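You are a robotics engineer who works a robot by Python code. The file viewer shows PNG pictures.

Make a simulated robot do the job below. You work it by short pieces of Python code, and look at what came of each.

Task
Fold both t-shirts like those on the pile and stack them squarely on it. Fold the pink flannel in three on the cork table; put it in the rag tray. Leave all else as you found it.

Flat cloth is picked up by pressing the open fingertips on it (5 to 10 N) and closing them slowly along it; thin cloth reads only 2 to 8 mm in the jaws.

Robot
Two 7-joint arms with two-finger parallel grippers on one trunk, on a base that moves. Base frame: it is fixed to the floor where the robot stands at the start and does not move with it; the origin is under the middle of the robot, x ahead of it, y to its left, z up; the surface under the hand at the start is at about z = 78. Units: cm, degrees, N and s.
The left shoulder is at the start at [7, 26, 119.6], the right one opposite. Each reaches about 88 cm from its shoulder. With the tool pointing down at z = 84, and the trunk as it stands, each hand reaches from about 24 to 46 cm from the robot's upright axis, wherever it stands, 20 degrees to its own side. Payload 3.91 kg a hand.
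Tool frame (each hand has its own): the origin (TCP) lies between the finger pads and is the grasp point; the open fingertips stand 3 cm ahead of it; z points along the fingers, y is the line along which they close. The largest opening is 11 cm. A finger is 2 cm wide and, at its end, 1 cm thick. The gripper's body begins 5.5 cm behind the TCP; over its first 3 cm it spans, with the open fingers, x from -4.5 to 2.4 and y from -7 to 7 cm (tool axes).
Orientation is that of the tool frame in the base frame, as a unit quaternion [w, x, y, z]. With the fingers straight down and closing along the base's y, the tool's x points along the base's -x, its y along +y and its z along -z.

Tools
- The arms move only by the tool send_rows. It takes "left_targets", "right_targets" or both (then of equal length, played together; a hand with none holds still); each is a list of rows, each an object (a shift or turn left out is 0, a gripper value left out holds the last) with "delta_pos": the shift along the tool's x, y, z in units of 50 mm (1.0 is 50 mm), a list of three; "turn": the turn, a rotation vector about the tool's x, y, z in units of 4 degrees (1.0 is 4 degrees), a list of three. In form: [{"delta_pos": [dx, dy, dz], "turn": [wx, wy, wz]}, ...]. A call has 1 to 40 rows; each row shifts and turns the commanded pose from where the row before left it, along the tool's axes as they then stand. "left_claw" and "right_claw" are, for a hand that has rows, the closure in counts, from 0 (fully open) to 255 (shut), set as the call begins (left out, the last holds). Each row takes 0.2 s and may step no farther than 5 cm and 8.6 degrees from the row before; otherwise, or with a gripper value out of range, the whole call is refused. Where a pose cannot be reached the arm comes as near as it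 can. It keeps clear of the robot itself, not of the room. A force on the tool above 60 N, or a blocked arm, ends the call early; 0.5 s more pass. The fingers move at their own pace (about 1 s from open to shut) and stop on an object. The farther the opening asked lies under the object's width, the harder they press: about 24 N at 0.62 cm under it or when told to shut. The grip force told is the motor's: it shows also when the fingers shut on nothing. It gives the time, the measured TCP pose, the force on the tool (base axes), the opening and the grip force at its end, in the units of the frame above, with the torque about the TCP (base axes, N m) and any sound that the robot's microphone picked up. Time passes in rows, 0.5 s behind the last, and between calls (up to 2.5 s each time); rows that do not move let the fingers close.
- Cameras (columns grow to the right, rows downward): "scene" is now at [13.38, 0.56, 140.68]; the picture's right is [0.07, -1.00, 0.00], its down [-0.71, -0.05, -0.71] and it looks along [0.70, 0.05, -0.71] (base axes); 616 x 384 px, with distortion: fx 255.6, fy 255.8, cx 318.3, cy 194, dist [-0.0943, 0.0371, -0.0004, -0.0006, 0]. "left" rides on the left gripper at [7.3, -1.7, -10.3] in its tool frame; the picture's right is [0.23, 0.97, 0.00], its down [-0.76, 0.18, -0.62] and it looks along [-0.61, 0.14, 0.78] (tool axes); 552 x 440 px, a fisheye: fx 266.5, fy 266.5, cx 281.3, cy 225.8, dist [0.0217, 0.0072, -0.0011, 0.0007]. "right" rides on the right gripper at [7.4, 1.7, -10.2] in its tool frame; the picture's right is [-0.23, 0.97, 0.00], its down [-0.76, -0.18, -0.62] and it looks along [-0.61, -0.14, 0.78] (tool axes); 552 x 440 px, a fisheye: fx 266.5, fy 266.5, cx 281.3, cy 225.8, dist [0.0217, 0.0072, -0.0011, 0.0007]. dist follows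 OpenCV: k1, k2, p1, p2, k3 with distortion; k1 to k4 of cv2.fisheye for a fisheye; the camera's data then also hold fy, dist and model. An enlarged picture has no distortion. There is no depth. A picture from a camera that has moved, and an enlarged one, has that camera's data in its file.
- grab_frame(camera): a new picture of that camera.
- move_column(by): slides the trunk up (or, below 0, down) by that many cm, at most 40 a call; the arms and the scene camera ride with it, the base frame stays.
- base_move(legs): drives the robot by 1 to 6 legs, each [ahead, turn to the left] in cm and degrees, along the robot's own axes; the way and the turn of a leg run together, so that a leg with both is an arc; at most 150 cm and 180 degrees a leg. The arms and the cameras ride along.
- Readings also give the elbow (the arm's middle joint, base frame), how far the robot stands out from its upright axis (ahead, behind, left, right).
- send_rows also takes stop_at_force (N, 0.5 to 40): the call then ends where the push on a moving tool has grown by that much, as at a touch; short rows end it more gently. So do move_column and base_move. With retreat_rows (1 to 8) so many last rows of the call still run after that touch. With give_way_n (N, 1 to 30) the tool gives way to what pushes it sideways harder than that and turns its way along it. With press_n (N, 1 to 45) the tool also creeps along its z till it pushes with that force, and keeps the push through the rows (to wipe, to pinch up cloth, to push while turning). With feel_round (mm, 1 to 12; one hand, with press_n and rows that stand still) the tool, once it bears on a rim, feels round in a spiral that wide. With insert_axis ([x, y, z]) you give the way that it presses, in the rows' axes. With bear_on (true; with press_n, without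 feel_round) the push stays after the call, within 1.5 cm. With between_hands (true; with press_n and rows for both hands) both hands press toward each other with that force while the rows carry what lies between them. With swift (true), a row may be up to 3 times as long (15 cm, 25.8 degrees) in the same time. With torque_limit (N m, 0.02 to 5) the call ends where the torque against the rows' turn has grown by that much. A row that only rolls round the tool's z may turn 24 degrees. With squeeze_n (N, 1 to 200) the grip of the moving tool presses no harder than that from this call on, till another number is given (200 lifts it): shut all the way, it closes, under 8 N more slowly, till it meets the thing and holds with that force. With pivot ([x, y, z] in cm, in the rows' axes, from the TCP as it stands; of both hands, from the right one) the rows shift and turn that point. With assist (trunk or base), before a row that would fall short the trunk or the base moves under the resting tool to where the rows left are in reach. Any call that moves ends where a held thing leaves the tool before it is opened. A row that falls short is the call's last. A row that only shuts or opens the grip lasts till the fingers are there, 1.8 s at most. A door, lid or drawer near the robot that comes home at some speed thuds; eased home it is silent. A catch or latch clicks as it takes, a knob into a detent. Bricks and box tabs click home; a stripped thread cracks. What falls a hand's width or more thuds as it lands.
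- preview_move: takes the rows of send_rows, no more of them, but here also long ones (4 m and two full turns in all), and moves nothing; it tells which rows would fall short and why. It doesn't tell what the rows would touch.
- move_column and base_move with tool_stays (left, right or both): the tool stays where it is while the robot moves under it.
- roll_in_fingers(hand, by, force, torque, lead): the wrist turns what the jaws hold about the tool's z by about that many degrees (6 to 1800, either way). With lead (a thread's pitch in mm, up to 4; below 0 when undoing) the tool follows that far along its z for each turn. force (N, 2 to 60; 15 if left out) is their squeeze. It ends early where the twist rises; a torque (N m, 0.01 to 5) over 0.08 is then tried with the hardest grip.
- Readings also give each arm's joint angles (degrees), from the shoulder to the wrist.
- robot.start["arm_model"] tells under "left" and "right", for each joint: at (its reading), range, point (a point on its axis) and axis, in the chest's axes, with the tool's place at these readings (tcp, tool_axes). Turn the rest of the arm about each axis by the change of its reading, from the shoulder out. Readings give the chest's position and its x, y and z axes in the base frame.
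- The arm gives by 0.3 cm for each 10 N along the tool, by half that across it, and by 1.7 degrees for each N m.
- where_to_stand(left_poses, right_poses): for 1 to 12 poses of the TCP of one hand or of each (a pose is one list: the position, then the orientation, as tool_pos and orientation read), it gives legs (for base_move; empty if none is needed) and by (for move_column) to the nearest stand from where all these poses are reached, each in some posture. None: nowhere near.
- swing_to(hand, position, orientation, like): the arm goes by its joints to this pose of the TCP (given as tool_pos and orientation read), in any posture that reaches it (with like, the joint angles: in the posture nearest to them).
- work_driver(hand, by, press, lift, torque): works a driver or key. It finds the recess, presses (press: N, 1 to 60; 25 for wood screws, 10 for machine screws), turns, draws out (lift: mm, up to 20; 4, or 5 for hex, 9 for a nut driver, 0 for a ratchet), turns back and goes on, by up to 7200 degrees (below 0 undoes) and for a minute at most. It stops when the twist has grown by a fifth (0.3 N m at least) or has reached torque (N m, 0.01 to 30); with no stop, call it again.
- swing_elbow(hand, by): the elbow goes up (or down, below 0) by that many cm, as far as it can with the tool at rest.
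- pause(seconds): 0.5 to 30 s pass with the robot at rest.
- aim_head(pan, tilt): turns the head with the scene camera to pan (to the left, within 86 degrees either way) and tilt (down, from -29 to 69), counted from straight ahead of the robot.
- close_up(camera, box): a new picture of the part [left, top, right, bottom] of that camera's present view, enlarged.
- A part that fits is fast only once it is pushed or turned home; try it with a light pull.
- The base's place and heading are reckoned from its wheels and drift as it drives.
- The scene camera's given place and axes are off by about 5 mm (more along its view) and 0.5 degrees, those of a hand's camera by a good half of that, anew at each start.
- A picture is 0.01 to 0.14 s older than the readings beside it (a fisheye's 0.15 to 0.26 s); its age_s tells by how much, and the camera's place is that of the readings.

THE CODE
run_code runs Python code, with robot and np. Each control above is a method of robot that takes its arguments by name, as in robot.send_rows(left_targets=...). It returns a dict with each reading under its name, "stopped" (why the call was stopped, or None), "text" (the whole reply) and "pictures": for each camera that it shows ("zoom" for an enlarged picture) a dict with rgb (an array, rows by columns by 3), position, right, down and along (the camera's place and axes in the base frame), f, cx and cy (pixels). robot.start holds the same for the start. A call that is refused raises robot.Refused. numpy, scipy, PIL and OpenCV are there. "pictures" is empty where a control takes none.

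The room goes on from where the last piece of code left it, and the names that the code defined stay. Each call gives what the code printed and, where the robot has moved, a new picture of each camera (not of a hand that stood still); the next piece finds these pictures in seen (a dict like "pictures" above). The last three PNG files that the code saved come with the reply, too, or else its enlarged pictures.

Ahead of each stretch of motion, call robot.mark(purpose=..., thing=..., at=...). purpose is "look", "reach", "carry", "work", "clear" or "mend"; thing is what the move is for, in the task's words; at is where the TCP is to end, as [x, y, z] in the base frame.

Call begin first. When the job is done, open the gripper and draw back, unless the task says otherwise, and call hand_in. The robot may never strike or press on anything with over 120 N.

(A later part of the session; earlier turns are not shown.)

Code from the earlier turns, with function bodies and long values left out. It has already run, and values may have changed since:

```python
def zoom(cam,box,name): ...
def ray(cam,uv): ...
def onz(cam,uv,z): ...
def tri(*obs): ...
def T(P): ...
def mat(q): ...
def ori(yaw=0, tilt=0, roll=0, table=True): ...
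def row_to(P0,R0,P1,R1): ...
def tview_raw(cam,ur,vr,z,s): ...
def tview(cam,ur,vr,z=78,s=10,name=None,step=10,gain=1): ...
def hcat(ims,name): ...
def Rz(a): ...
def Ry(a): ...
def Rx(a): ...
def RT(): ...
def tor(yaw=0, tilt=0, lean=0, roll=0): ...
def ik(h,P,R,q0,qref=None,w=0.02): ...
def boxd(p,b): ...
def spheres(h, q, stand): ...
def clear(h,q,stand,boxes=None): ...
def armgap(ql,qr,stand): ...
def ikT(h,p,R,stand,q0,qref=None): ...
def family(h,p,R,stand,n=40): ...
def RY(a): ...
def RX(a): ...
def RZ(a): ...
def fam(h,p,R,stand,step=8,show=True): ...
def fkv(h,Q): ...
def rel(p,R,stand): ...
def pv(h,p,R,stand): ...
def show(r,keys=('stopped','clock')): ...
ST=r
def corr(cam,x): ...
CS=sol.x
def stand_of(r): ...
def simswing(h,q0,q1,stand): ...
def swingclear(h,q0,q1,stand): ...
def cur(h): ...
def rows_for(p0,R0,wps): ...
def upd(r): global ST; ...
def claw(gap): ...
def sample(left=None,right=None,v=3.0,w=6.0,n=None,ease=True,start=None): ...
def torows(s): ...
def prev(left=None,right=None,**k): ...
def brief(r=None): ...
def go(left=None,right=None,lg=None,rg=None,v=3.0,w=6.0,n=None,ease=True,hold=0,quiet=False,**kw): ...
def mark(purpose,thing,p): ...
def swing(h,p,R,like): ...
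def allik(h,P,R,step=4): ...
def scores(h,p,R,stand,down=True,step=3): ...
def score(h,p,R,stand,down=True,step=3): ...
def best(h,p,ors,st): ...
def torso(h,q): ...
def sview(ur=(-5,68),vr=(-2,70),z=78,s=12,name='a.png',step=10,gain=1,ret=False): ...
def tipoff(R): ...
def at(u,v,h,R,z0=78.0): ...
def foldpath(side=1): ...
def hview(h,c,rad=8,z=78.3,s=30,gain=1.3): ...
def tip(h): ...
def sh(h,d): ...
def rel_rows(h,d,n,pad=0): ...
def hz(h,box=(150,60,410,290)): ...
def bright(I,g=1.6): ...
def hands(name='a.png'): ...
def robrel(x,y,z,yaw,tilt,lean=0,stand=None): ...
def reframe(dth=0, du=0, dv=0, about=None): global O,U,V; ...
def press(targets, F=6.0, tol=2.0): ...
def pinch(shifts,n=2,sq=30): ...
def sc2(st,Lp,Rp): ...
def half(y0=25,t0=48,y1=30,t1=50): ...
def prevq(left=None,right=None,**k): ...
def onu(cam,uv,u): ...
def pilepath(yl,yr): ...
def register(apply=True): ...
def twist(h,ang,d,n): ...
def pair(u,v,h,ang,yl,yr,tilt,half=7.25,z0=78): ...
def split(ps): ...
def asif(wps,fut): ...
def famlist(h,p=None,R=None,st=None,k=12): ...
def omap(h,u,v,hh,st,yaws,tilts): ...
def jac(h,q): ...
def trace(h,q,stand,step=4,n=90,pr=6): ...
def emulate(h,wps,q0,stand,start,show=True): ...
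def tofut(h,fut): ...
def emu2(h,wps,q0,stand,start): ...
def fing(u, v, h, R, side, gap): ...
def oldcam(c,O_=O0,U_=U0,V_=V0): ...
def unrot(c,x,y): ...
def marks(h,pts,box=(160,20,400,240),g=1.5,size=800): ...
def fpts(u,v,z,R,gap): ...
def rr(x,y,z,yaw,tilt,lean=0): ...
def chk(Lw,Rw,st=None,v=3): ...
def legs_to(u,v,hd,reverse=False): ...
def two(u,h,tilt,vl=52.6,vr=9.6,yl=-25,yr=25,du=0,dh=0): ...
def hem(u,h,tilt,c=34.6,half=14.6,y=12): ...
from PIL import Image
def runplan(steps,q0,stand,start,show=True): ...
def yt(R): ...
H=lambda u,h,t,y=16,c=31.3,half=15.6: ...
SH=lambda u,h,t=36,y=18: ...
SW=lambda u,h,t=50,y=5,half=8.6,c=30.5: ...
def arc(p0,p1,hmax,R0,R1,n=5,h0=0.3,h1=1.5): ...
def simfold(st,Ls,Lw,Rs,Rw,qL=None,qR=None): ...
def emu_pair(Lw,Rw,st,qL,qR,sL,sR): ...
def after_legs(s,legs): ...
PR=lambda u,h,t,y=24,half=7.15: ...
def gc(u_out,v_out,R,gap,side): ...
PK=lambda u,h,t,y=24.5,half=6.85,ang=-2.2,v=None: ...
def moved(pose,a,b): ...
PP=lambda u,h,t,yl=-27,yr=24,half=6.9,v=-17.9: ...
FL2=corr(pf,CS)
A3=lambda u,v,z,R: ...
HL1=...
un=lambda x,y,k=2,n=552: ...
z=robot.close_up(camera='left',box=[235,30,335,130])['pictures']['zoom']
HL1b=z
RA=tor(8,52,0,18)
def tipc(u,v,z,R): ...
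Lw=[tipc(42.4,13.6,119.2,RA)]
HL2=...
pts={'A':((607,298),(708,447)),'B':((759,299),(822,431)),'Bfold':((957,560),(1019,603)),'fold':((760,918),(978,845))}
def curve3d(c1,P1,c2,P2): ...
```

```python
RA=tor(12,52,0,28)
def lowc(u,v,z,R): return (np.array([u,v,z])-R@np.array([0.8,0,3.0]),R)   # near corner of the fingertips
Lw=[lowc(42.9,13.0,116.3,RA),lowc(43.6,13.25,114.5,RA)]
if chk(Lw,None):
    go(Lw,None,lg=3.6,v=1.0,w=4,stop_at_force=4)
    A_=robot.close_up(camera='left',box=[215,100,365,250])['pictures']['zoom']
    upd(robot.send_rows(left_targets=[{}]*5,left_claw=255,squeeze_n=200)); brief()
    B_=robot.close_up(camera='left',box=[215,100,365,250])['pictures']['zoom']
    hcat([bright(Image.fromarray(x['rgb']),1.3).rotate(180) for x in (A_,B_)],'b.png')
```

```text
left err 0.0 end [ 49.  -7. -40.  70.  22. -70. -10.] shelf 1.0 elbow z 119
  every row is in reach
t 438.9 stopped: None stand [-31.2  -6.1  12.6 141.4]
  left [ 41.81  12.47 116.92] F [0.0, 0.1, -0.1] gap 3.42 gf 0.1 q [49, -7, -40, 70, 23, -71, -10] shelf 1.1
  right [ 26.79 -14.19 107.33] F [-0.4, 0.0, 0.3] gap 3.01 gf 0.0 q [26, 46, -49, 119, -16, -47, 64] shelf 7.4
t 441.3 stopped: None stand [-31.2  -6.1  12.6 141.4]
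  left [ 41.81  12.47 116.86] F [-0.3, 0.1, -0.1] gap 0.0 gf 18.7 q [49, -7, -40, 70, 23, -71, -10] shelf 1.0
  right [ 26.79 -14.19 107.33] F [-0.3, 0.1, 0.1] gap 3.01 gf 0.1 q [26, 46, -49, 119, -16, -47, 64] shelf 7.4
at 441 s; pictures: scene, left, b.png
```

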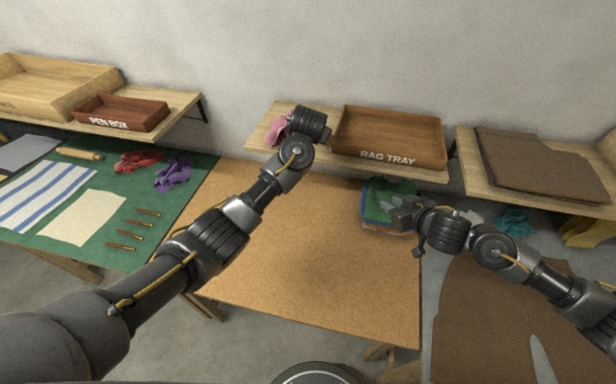

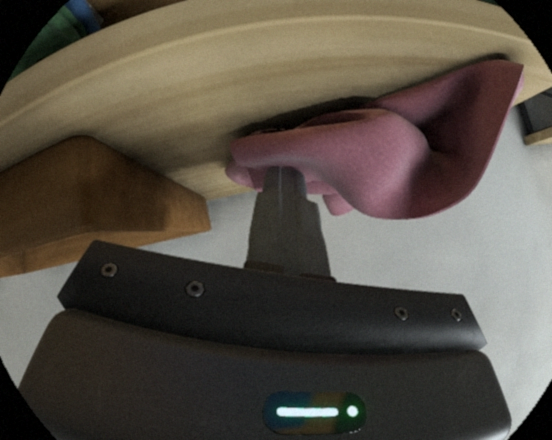

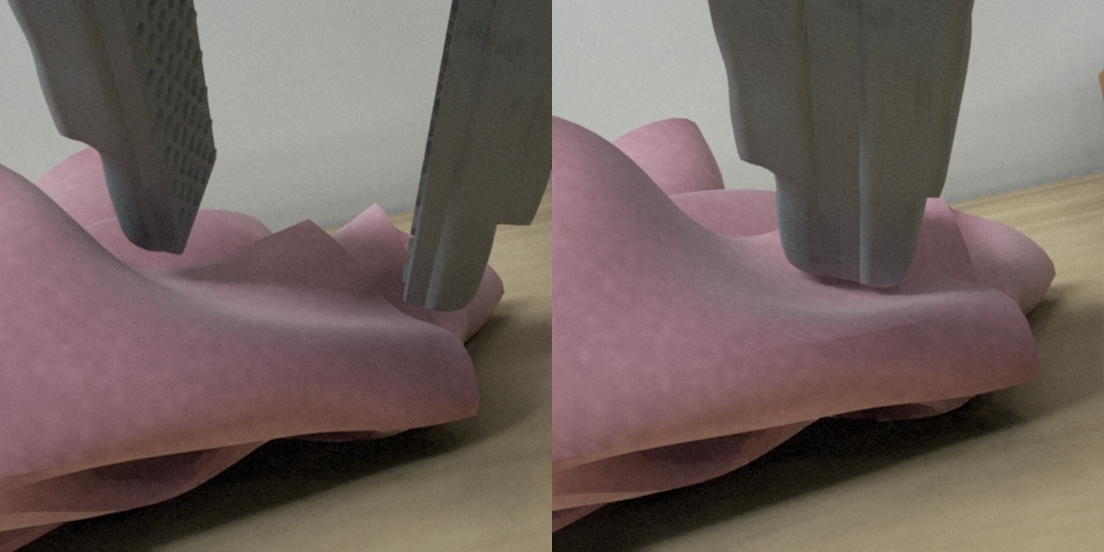

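```python
un1=lambda x,y:(551-x,551-y)
for k,(a,b,c_) in {'A':((607,298),(708,447),(308,219)),'B':((759,299),(822,431),(377,203))}.items():
    r=tri((HL1b,un(*a)),(HL2,un(*b)),(A_,un1(*c_))); print(k,T(r[0]).round(1),r[1])
def c3(c1,P1,c2,P2):
    P2=np.array(P2,float); t=np.linspace(0,len(P2)-1,200); C=np.stack([np.interp(t,range(len(P2)),P2[:,k]) for k in (0,1)],1)
    for a in P1:
        rs=[tri((c1,un(*a)),(c2,un1(*b))) for b in C]; i=int(np.argmin([np.linalg.norm(np.cross(r[0]-c1['position'],ray(c1,un(*a)))) for r in rs])); print('  ',a,C[i].round(),T(rs[i][0]).round(1),rs[i][1])
print('left edge'); c3(HL1b,[(560,297),(500,296),(430,290),(340,248),(260,175)],A_,[(308,219),(265,238),(225,258),(185,272),(150,275),(115,256),(75,222),(35,185),(0,163)])
print('right edge'); c3(HL1b,[(632,360),(660,440),(690,520),(735,630),(775,760)],A_,[(308,219),(335,243),(365,277),(395,305),(430,322),(460,340),(476,375),(477,412)])
p,R=cur('left'); print('near corner',(p+R@[0.8,0,3]).round(1),'far corner',(p+R@[-1,0,3]).round(1))
z=robot.close_up(camera='left',box=[225,130,345,250])['pictures']['zoom']; bright(Image.fromarray(z['rgb']),1.3).rotate(180).resize((900,900),Image.LANCZOS).save('b.png')
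```

```text
A [ 47.   13.1 114.8] [0.08, 0.17, 0.1]
B [ 48.1  11.7 114.6] [0.07, 0.12, 0.07]
left edge
   (560, 297) [286. 229.] [ 47.   13.6 114.6] [0.0, 0.0]
   (500, 296) [258. 241.] [ 46.8  14.2 114.4] [0.01, 0.01]
   (430, 290) [225. 258.] [ 46.9  15.  114.2] [0.0, 0.0]
   (340, 248) [176. 273.] [ 47.5  16.2 114. ] [0.0, 0.0]
   (260, 175) [124. 261.] [ 47.6  17.2 114.5] [0.0, 0.0]
right edge
   (632, 360) [329. 238.] [ 46.8  12.8 114.2] [0.0, 0.0]
   (660, 440) [357. 268.] [ 46.9  12.4 113.5] [0.0, 0.0]
   (690, 520) [384. 295.] [ 46.8  12.  112.9] [0.0, 0.0]
   (735, 630) [424. 319.] [ 46.1  11.3 112.5] [0.0, 0.0]
   (775, 760) [465. 351.] [ 45.4  10.7 112. ] [0.0, 0.0]
near corner [ 43.6  13.3 114.5] far corner [ 44.8  12.6 115.7]
at 441 s; pictures: b.png
```

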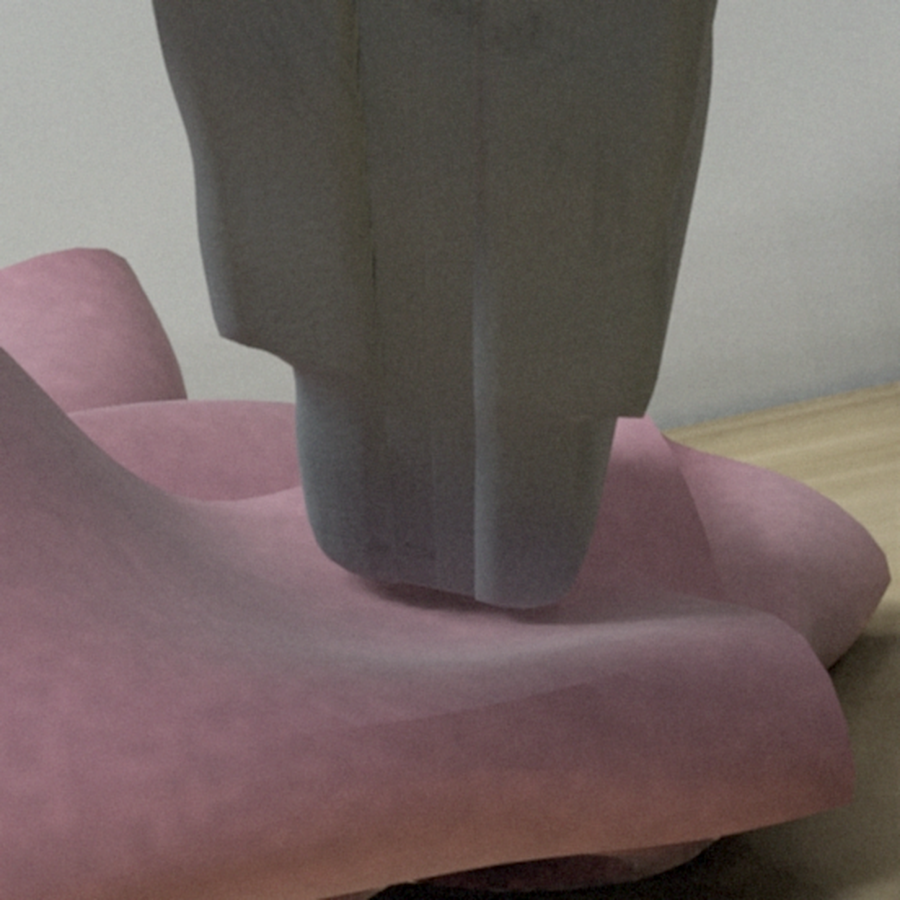

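```python
mark('mend','pink flannel',(43,12.4,116.7))
RA=tor(10,52,0,22)
Lw=[lowc(43.9,13.2,115.9,RA),lowc(45.0,13.15,115.8,RA),lowc(45.0,13.15,114.25,RA)]
if chk(Lw,None):
    go(Lw[:2],None,lg=3.0,v=0.8,w=4,ease=False,hold=1,quiet=True)
    A1=robot.close_up(camera='left',box=[225,110,355,240])['pictures']['zoom']
    go(Lw[2:],None,v=0.6,w=4,ease=False,stop_at_force=4)
    A2=robot.close_up(camera='left',box=[225,110,355,240])['pictures']['zoom']
    hcat([bright(Image.fromarray(x['rgb']),1.3).rotate(180) for x in (A1,A2)],'b.png')
```

```text
left err 0.0 end [ 49. -10. -34.  66.  21. -67.  -8.] shelf 1.0 elbow z 119
  every row is in reach
t 444.4 stopped: None stand [-31.2  -6.1  12.6 141.4]
  left [ 43.23  12.52 116.69] F [0.1, 0.1, 0.3] gap 3.01 gf 0.1 q [49, -10, -34, 66, 21, -66, -8] shelf 1.1
  right [ 26.79 -14.19 107.33] F [-0.3, 0.0, 0.3] gap 3.01 gf 0.1 q [26, 46, -49, 119, -16, -47, 64] shelf 7.4
at 445 s; pictures: scene, left, b.png
```

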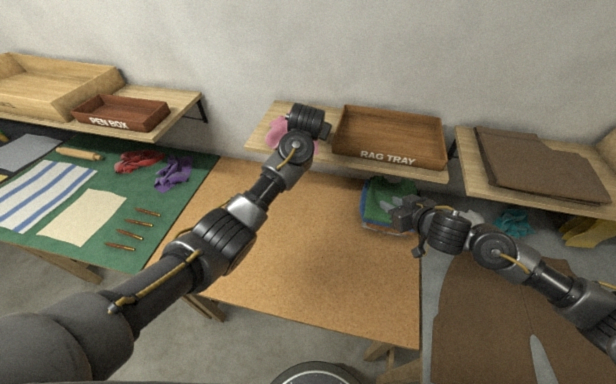

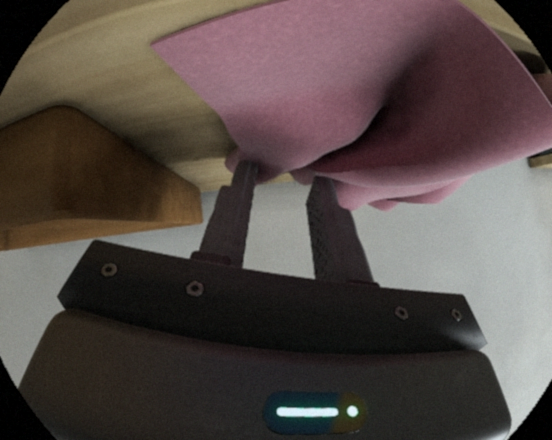

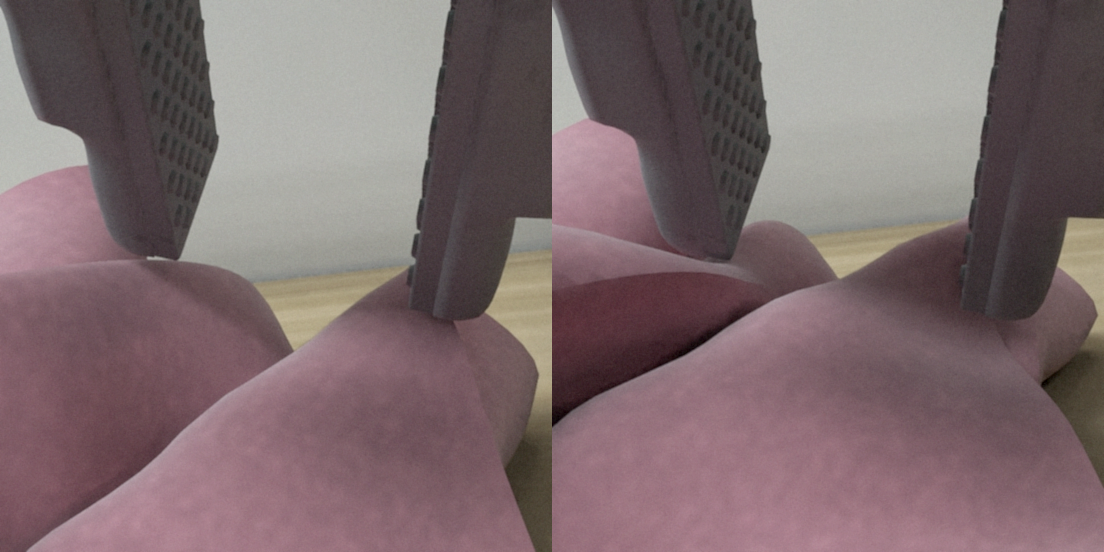

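```python
HL3=robot.close_up(camera='left',box=[110,0,270,130])['pictures']['zoom']; bright(Image.fromarray(HL3['rgb']),1.3).rotate(180).save('c.png')
c0=seen['left']; print([T(onz(c0,(152,43),z)).round(1) for z in (112.5,113.5,114.5)], T(c0['position']).round(1))
Lw=[lowc(44,13.1,118.5,tor(10,52,0,18)),lowc(39.5,12,121,tor(8,52,0,8)),lowc(35.5,11,120,tor(6,52,0,0))]
if chk(Lw,None):
    go(Lw,None,lg=4,v=1.8,w=5)
    HL4=robot.close_up(camera='left',box=[130,0,440,220])['pictures']['zoom']; bright(Image.fromarray(HL4['rgb']),1.2).rotate(180).resize((1104,1104),Image.LANCZOS).save('b.png')
```

```text
[array([ 35.6,   9.2, 112.5]), array([ 34.5,   9.7, 113.5]), array([ 33.4,  10.2, 114.5])] [ 30.5  11.3 117.1]
  left err 0.0 end [ 47.  -2. -48.  94.  41. -88.   3.] shelf 1.9 elbow z 117
  every row is in reach
t 446.9 stopped: None stand [-31.2  -6.1  12.6 141.4]
  left [ 33.59  10.81 122.36] F [0.4, 0.0, 0.3] gap 4.0 gf 0.0 q [47, -2, -48, 95, 40, -88, 4] shelf 8.7
  right [ 26.81 -14.19 107.33] F [-0.2, 0.1, 0.3] gap 3.01 gf 0.0 q [26, 46, -49, 119, -16, -47, 64] shelf 7.4
at 447 s; pictures: scene, left, c.png, b.png
```

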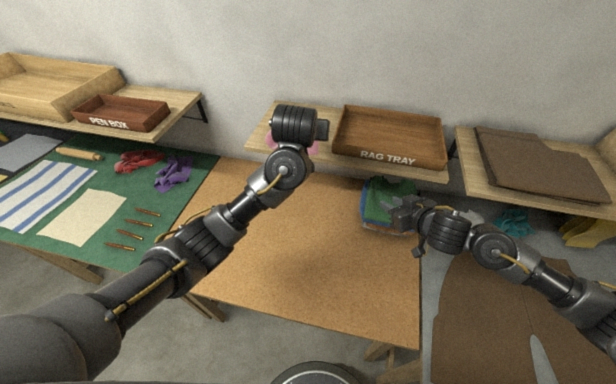

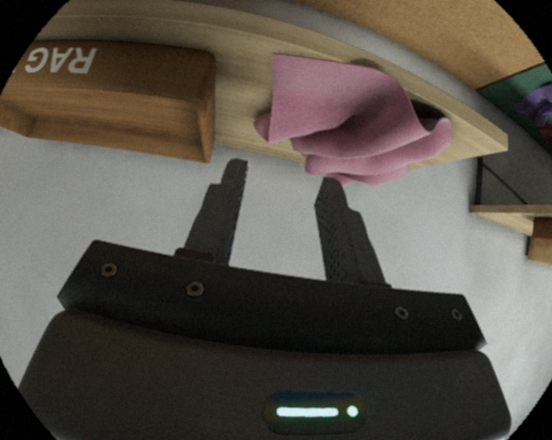

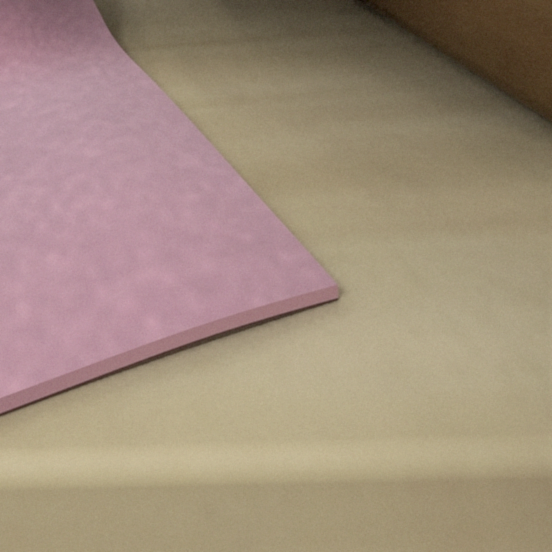

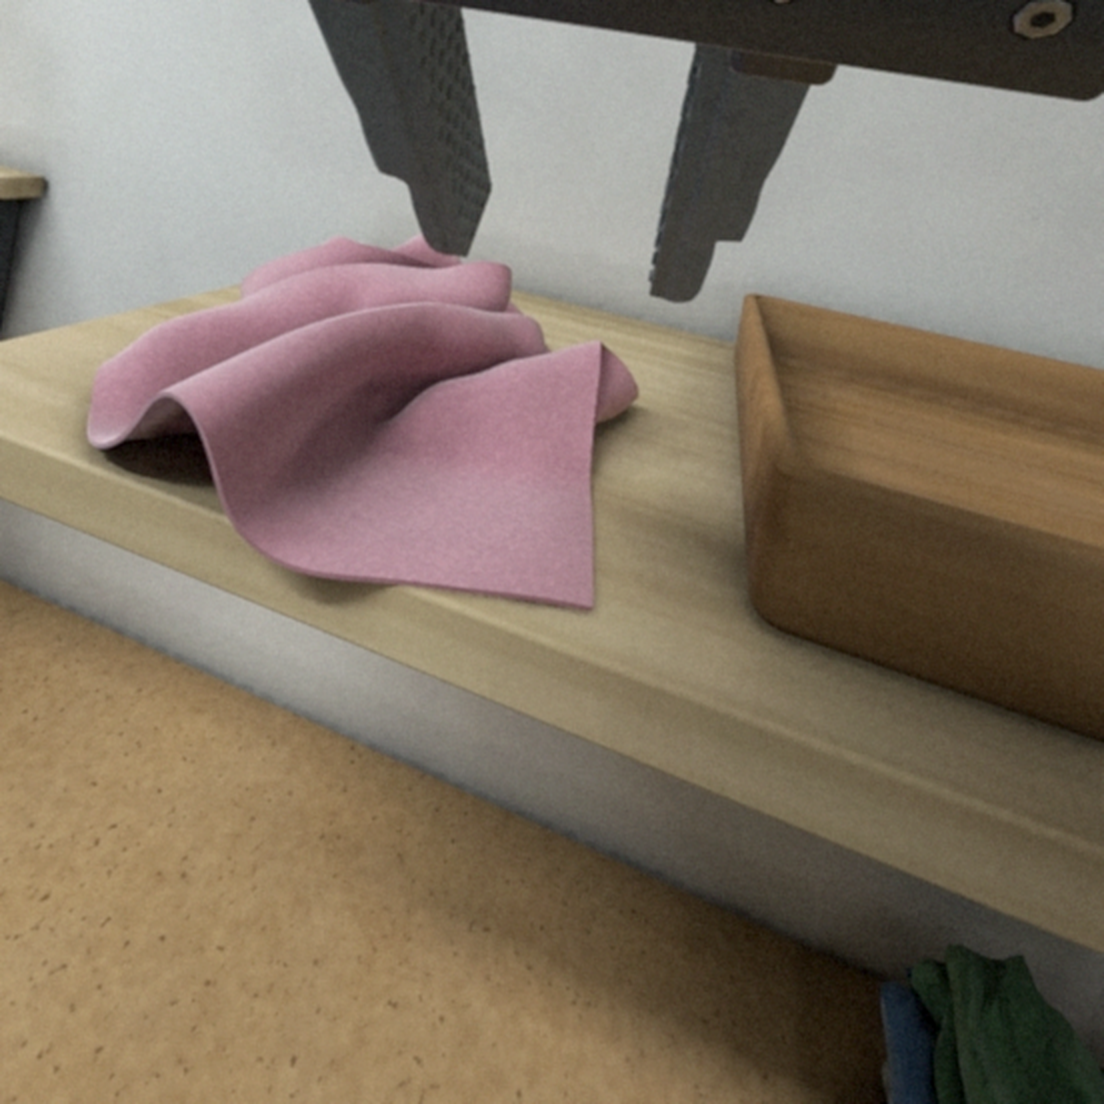

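```python
r=tri((HL3,un1(341,289)),(HL4,un(595,604))); CA=T(r[0]); print(CA.round(2),r[1])
tview(HL4,(30,50),(2,24),CA[2],40,'a.png',2,1.3); None
```

```text
[ 36.31   8.84 111.98] [0.06, 0.06]
at 447 s; pictures: a.png
```

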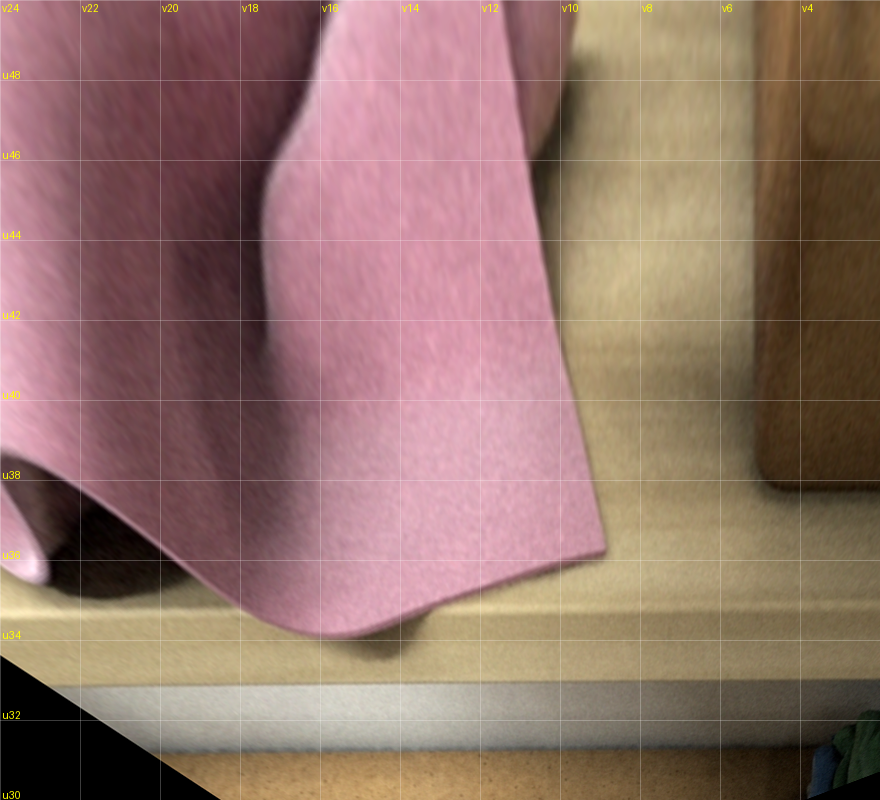

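```python
RA=tor(17,48)
Lw=[A3(36.8,10.4,115,RA),A3(37.2,10.35,113.1,RA)]
mark('reach','pink flannel',(35.5,9.8,114.7))
if chk(Lw,None):
    go(Lw,None,lg=3.4,v=1.8,w=5,quiet=True)
    press({'left':(37.2,10.35,112.1,RA)},F=5.5)
    A1=robot.close_up(camera='left',box=[205,100,375,250])['pictures']['zoom']
    pinch({'left':(-0.26,0.86,0)},sq=200)
    A2=robot.close_up(camera='left',box=[205,100,375,250])['pictures']['zoom']
    hcat([bright(Image.fromarray(x['rgb']),1.3).rotate(180) for x in (A1,A2)],'b.png')
```

```text
left err 0.0 end [ 49.  -5. -56.  79.  45. -85.  14.] shelf 3.1 elbow z 118
  every row is in reach
pressed {'left': ([37.19, 10.26, 112.3], [0.4, 0.7, 6.3])}
t 450.6 stopped: None stand [-31.3  -6.2  12.6 141.4]
  left [ 35.33  10.57 114.89] F [0.4, -1.2, 5.7] gap 0.22 gf 24.5 q [47, -4, -56, 80, 45, -83, 14] shelf 2.4
  right [ 26.74 -14.23 107.36] F [-0.2, 0.2, -0.1] gap 3.01 gf 0.1 q [26, 46, -49, 119, -16, -47, 64] shelf 7.5
at 451 s; pictures: scene, left, b.png
```

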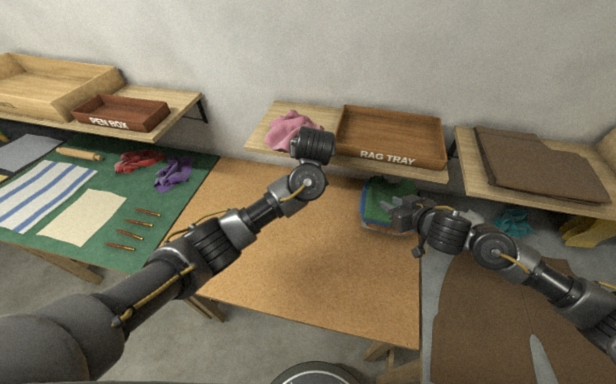

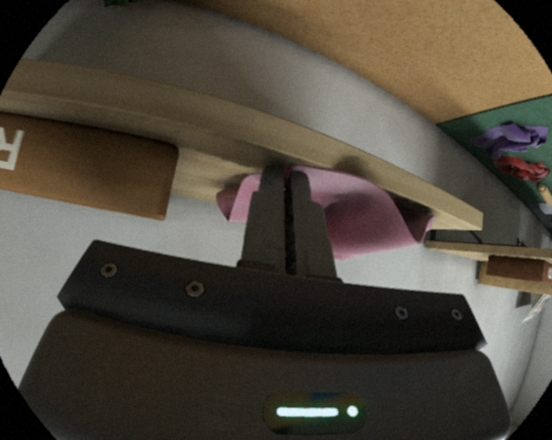

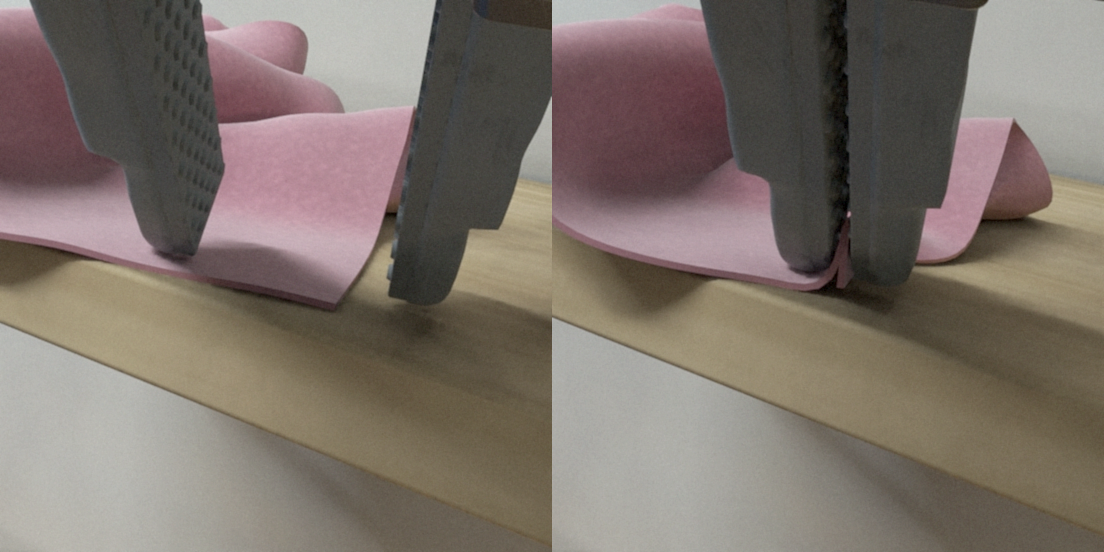

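```python
mark('carry','pink flannel',(12,10,125))
Lw=[A3(36.2,11.8,117,tor(13,52)),A3(31.5,14,123.5,tor(0,62)),A3(24.5,14,125,tor(-14,70))]
if chk(Lw,None):
    go(Lw,None,v=2.2,w=5)
    print(tip('left'))
    r=robot.grab_frame(camera='scene'); zoom('scene',[190,70,420,260],'c.png')
```

```text
left err 0.31 end [ 24. -22. -15. 129.  57. -88. -71.] shelf 3.2 elbow z 111
  every row is in reach
t 455.5 stopped: None stand [-31.2  -6.2  12.6 141.2]
  left [ 22.14  14.71 126.6 ] F [-0.1, -0.3, 0.0] gap 0.21 gf 23.8 q [61, 33, -58, 128, -54, -63, 111] shelf 19.6
  right [ 26.83 -14.2  107.34] F [-0.3, 0.1, 0.1] gap 3.01 gf 0.0 q [26, 46, -49, 119, -16, -48, 64] shelf 7.3
[ 24.6   14.11 124.81]
at 456 s; pictures: scene, left, c.png
```

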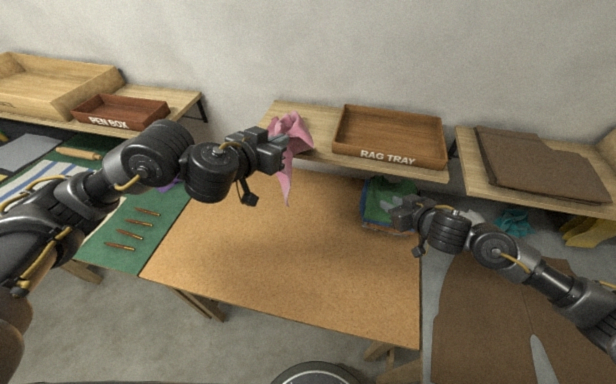

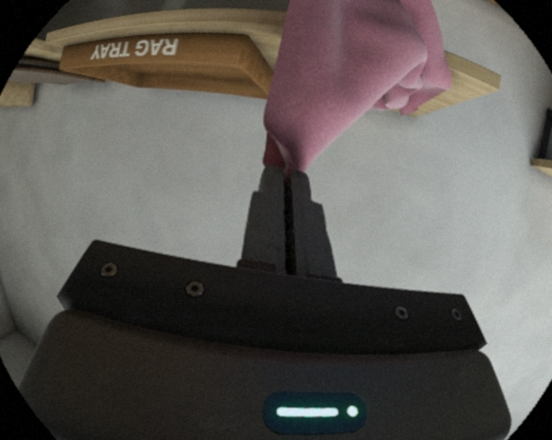

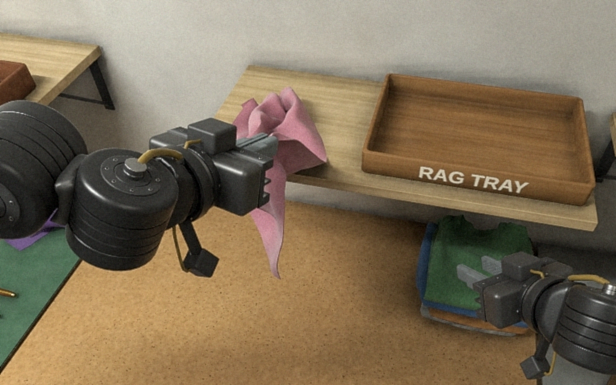

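```python
S1=corr(robot.close_up(camera='scene',box=[250,105,330,215])['pictures']['zoom'],CS); print(S1['rgb'].shape)
Image.fromarray(S1['rgb']).resize((S1['rgb'].shape[1]*2,S1['rgb'].shape[0]*2),Image.LANCZOS).save('a.png')
cr=robot.grab_frame(camera='right')['pictures']['right']; bright(Image.fromarray(cr['rgb']),1.3).resize((1104,880),Image.LANCZOS).save('b.png')
cl=robot.grab_frame(camera='left')['pictures']['left']; bright(Image.fromarray(cl['rgb']),1.3).rotate(180).save('c.png')
```

```text
(385, 616, 3)
at 457 s; pictures: a.png, b.png, c.png
```

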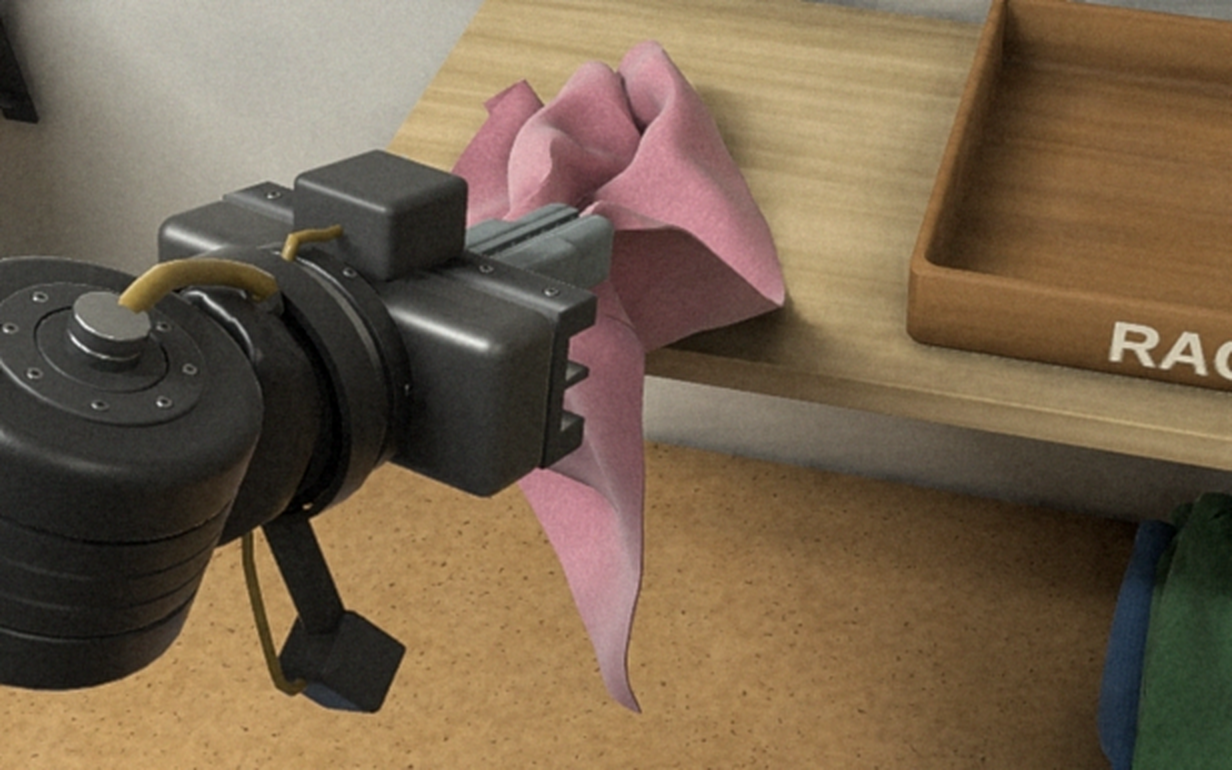

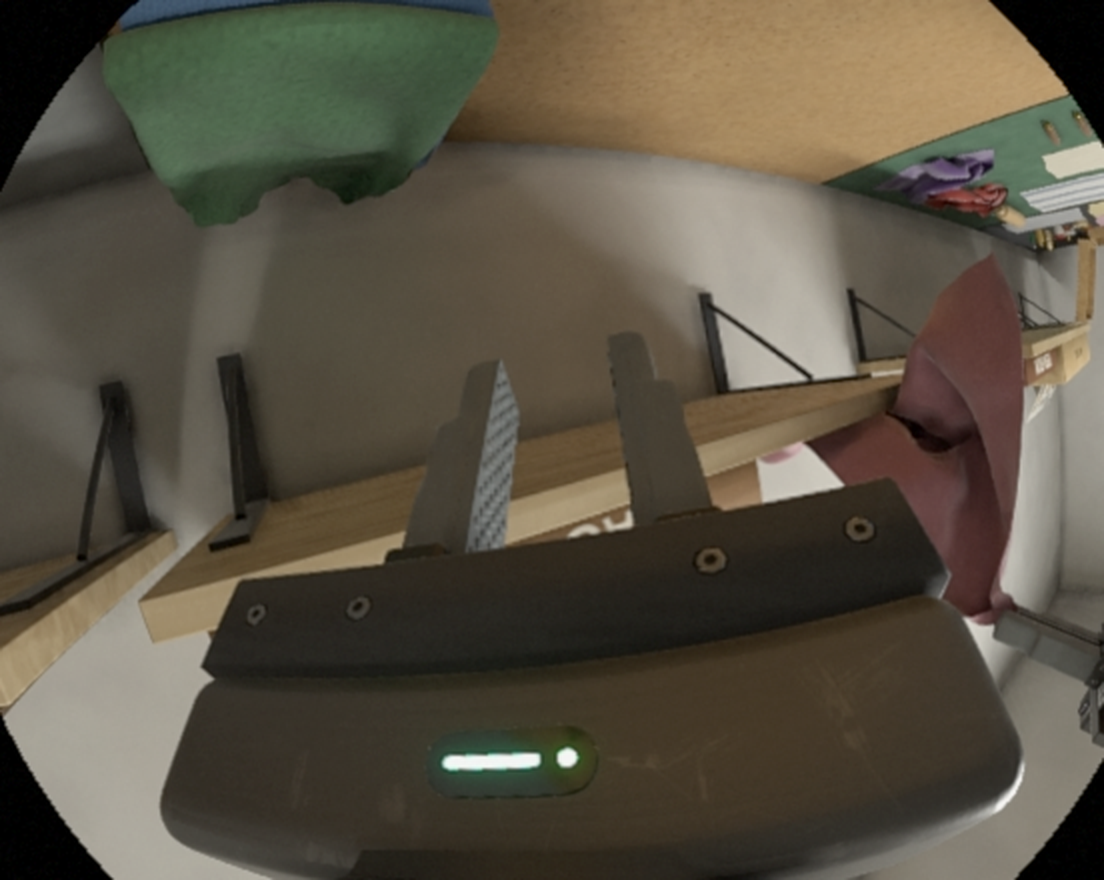

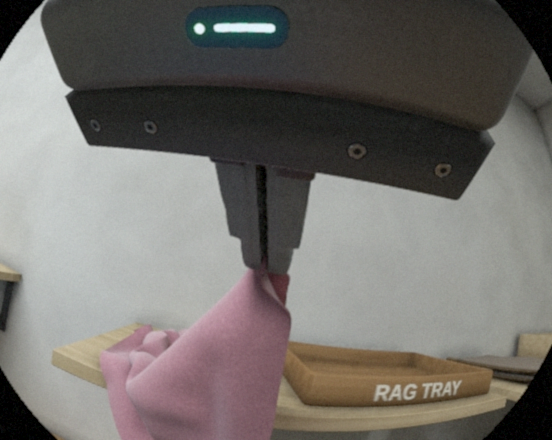

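```python
R1=robot.close_up(camera='right',box=[420,105,540,265])['pictures']['zoom']; bright(Image.fromarray(R1['rgb']),1.5).resize((1104,1104),Image.LANCZOS).save('b.png')
r=tri((S1,(320,356)),(cr,(496,127))); C2=T(r[0]); print(C2.round(1),r[1],np.linalg.norm(C2-tip('left')))
def c3g(c1,P1,c2,P2):
    P2=np.array(P2,float); t=np.linspace(0,len(P2)-1,200); C=np.stack([np.interp(t,range(len(P2)),P2[:,k]) for k in (0,1)],1)
    for a in P1:
        rs=[tri((c1,a),(c2,b)) for b in C]; i=int(np.argmin([np.linalg.norm(np.cross(r[0]-c1['position'],ray(c1,a))) for r in rs])); print('  ',a,C[i].round(),T(rs[i][0]).round(1),rs[i][1])
print('near edge'); c3g(S1,[(314,340),(318,310),(321,270),(322,220),(321,175)],cr,np.array([(992,254),(1010,290),(1021,340),(1023,400),(1018,470),(1008,540),(998,590)])/2)
print('other edge'); c3g(S1,[(305,345),(290,310),(275,272),(262,245)],cr,np.array([(992,254),(965,270),(940,293),(925,325),(908,350),(900,385),(893,410)])/2)
```

```text
[ 23.7  13.  102.6] [0.27, 0.27] 22.27793881019345
near edge
   (314, 340) [503. 142.] [ 23.5  13.4 104.5] [0.0, 0.0]
   (318, 310) [511. 181.] [ 23.2  12.6 108.8] [0.01, 0.01]
   (321, 270) [510. 220.] [ 23.6  12.2 113.1] [0.0, 0.0]
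   (322, 220) [506. 259.] [ 24.2  12.  117.7] [0.0, 0.0]
   (321, 175) [501. 287.] [ 24.8  12.  121.4] [0.0, 0.0]
other edge
   (305, 345) [496. 127.] [ 24.3  14.6 102.5] [0.04, 0.04]
   (290, 310) [481. 136.] [ 27.2  16.8 103. ] [0.01, 0.01]
   (275, 272) [469. 149.] [ 30.1  19.  104.2] [0.0, 0.0]
   (262, 245) [464. 159.] [ 31.8  20.6 105.5] [0.01, 0.01]
at 457 s; pictures: b.png
```

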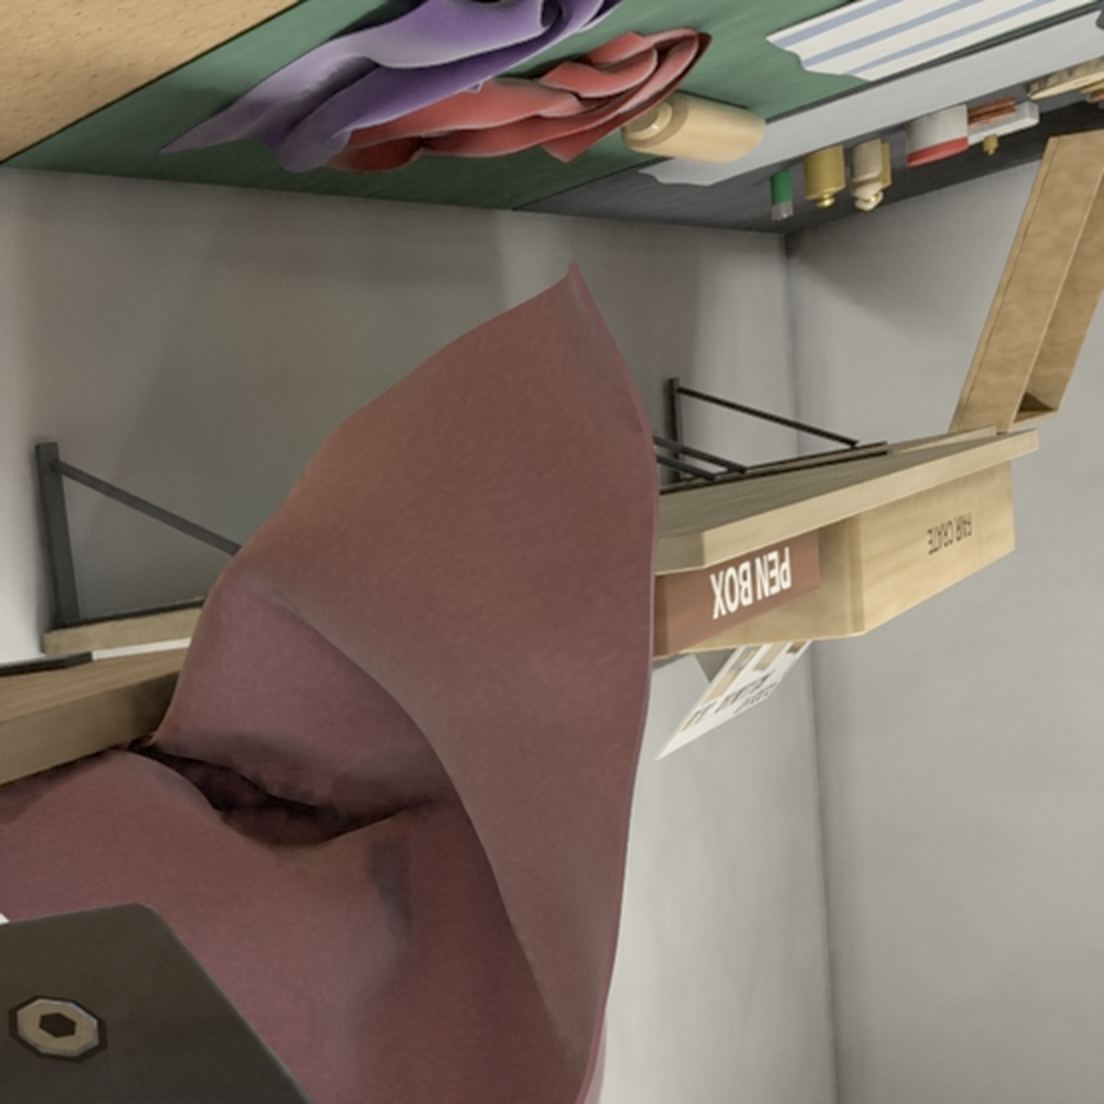

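```python
RB=tor(36,72)
d=np.array([np.cos(np.radians(36)),np.sin(np.radians(36)),0])
tgt=np.array([25.3,14.7,103.7]); pre=tgt-d*5+[0,0,0.6]
Rw=[tipc(21.5,-1,105,tor(33,66)),tipc(*pre,RB)]
emu_pair([cur('left')]*3,Rw+[tipc(*tgt,RB)],stand_of(ST),ST['left_joint angles'],ST['right_joint angles'],cur('left'),cur('right'))
mark('reach','pink flannel',(23,13,104.6))
if chk(None,Rw):
    go(None,Rw,rg=4,v=3,w=6)
    R2=robot.close_up(camera='right',box=[170,70,400,300])['pictures']['zoom']; bright(Image.fromarray(R2['rgb']),1.4).rotate(180).resize((1104,1104),Image.LANCZOS).save('b.png')
    S2=corr(robot.close_up(camera='scene',box=[255,150,335,230])['pictures']['zoom'],CS); Image.fromarray(S2['rgb']).resize((1232,770),Image.LANCZOS).save('a.png')
```

```text
left err 0.0 end [ 61.  33. -58. 128. -54. -63. 111.] margin 16 shelf 19.6 torso 9.1 elbow z 127
   right err 0.0 end [ 20.   0. -58.  91.  31. -37.  10.] margin 21 shelf 8.0 torso 2.4 elbow z 106
   min gap 10.3
  right err 0.0 end [ 15.   4. -61. 101.  37. -40.   3.] shelf 8.0 elbow z 105
  every row is in reach
t 459.6 stopped: None stand [-31.2  -6.1  12.6 141.3]
  left [ 22.13  14.72 126.58] F [-0.3, 0.0, 0.1] gap 0.21 gf 24.0 q [61, 33, -58, 128, -54, -63, 110] shelf 19.7
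  right [ 18.91  10.14 105.25] F [-0.1, 0.1, 0.6] gap 4.02 gf 0.2 q [15, 4, -61, 101, 38, -40, 3] shelf 16.2
at 460 s; pictures: scene, right, b.png, a.png
```

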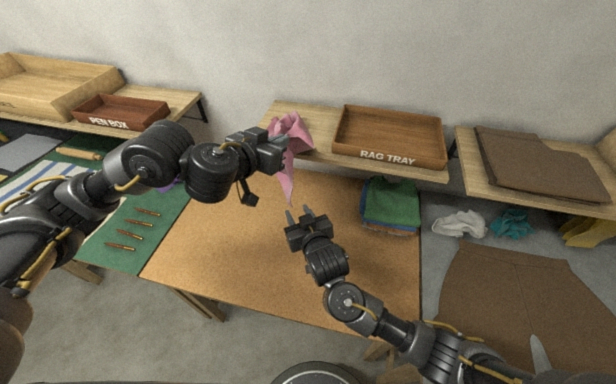

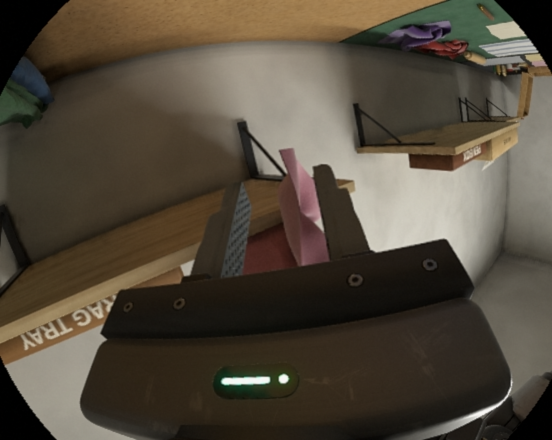

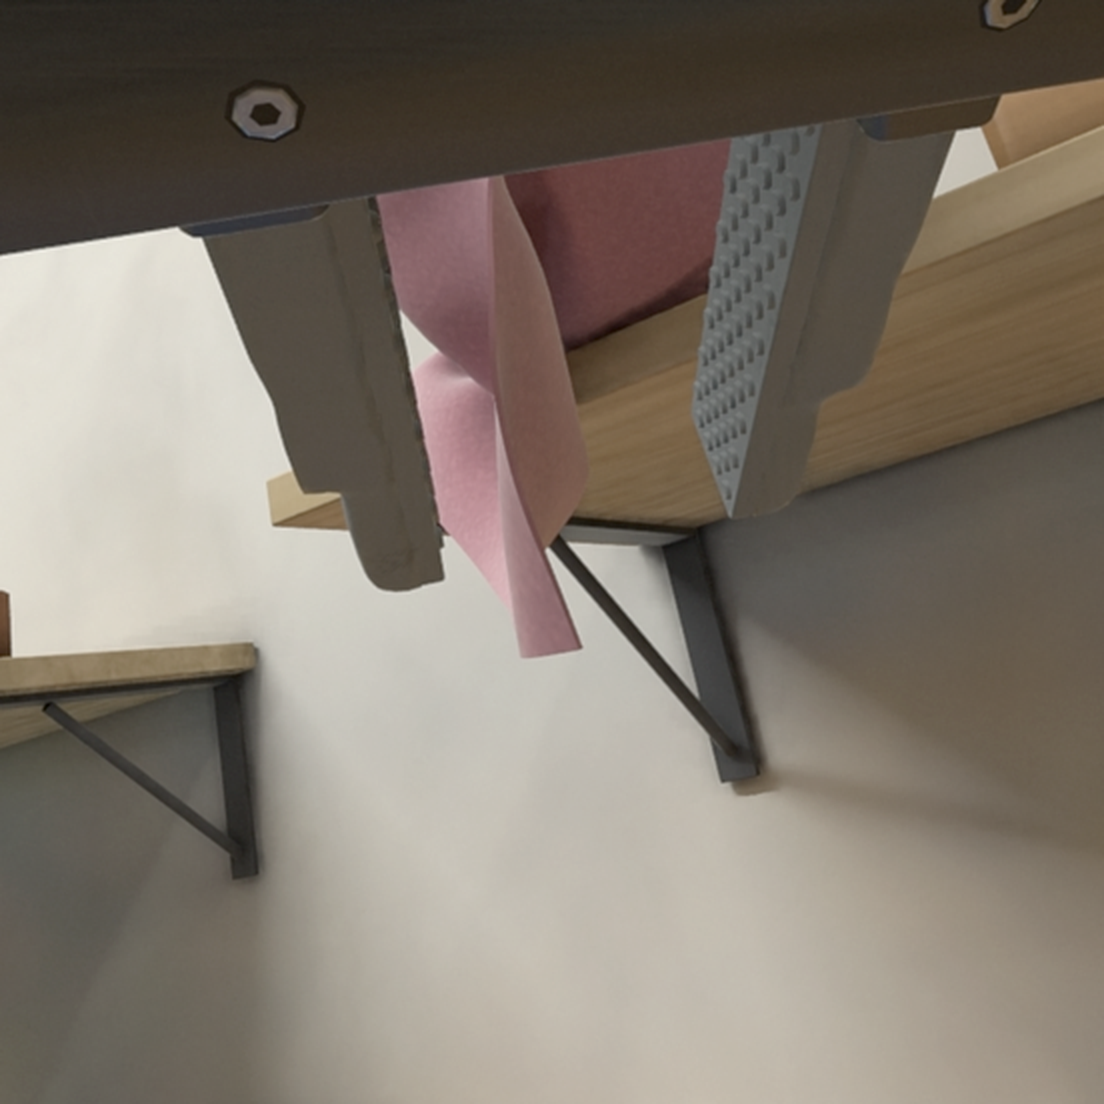

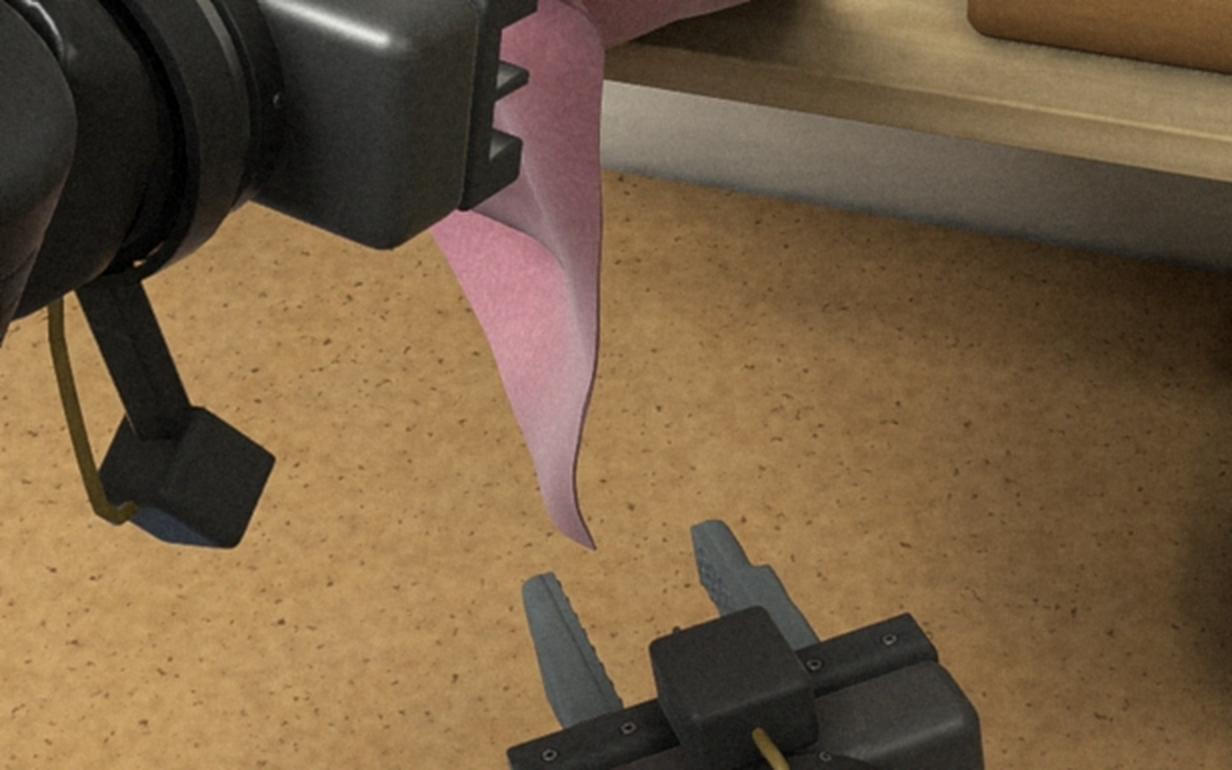

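```python
r=tri((R2,un(581,648)),(S2,(297.5,274)),(R1,(287,131.5))); C2=T(r[0]); print(C2.round(2),r[1])
tgt=C2+d*2.3+np.array([-0.59,0.81,0])*0.45+[0,0,1.0]; print(tgt.round(2))
go(None,[tipc(*tgt,RB)],v=1.3,quiet=True)
A1=robot.close_up(camera='right',box=[190,100,380,290])['pictures']['zoom']
upd(robot.send_rows(right_targets=[{}]*4,right_claw=255,squeeze_n=200)); brief()
A2=robot.close_up(camera='right',box=[190,100,380,290])['pictures']['zoom']
hcat([bright(Image.fromarray(x['rgb']),1.3).rotate(180) for x in (A1,A2)],'b.png')
```

```text
[ 23.65  13.24 102.49] [0.26, 0.25, 0.3]
[ 25.25  14.95 103.49]
t 462.9 stopped: None stand [-31.2  -6.1  12.6 141.3]
  left [ 22.13  14.75 126.56] F [-0.1, -0.4, 0.0] gap 0.21 gf 24.1 q [61, 33, -58, 128, -54, -63, 110] shelf 19.7
  right [ 22.97  13.26 104.36] F [-0.3, 0.0, 0.2] gap 0.19 gf 24.1 q [20, 0, -58, 90, 31, -37, 9] shelf 12.3
at 463 s; pictures: scene, right, b.png
```

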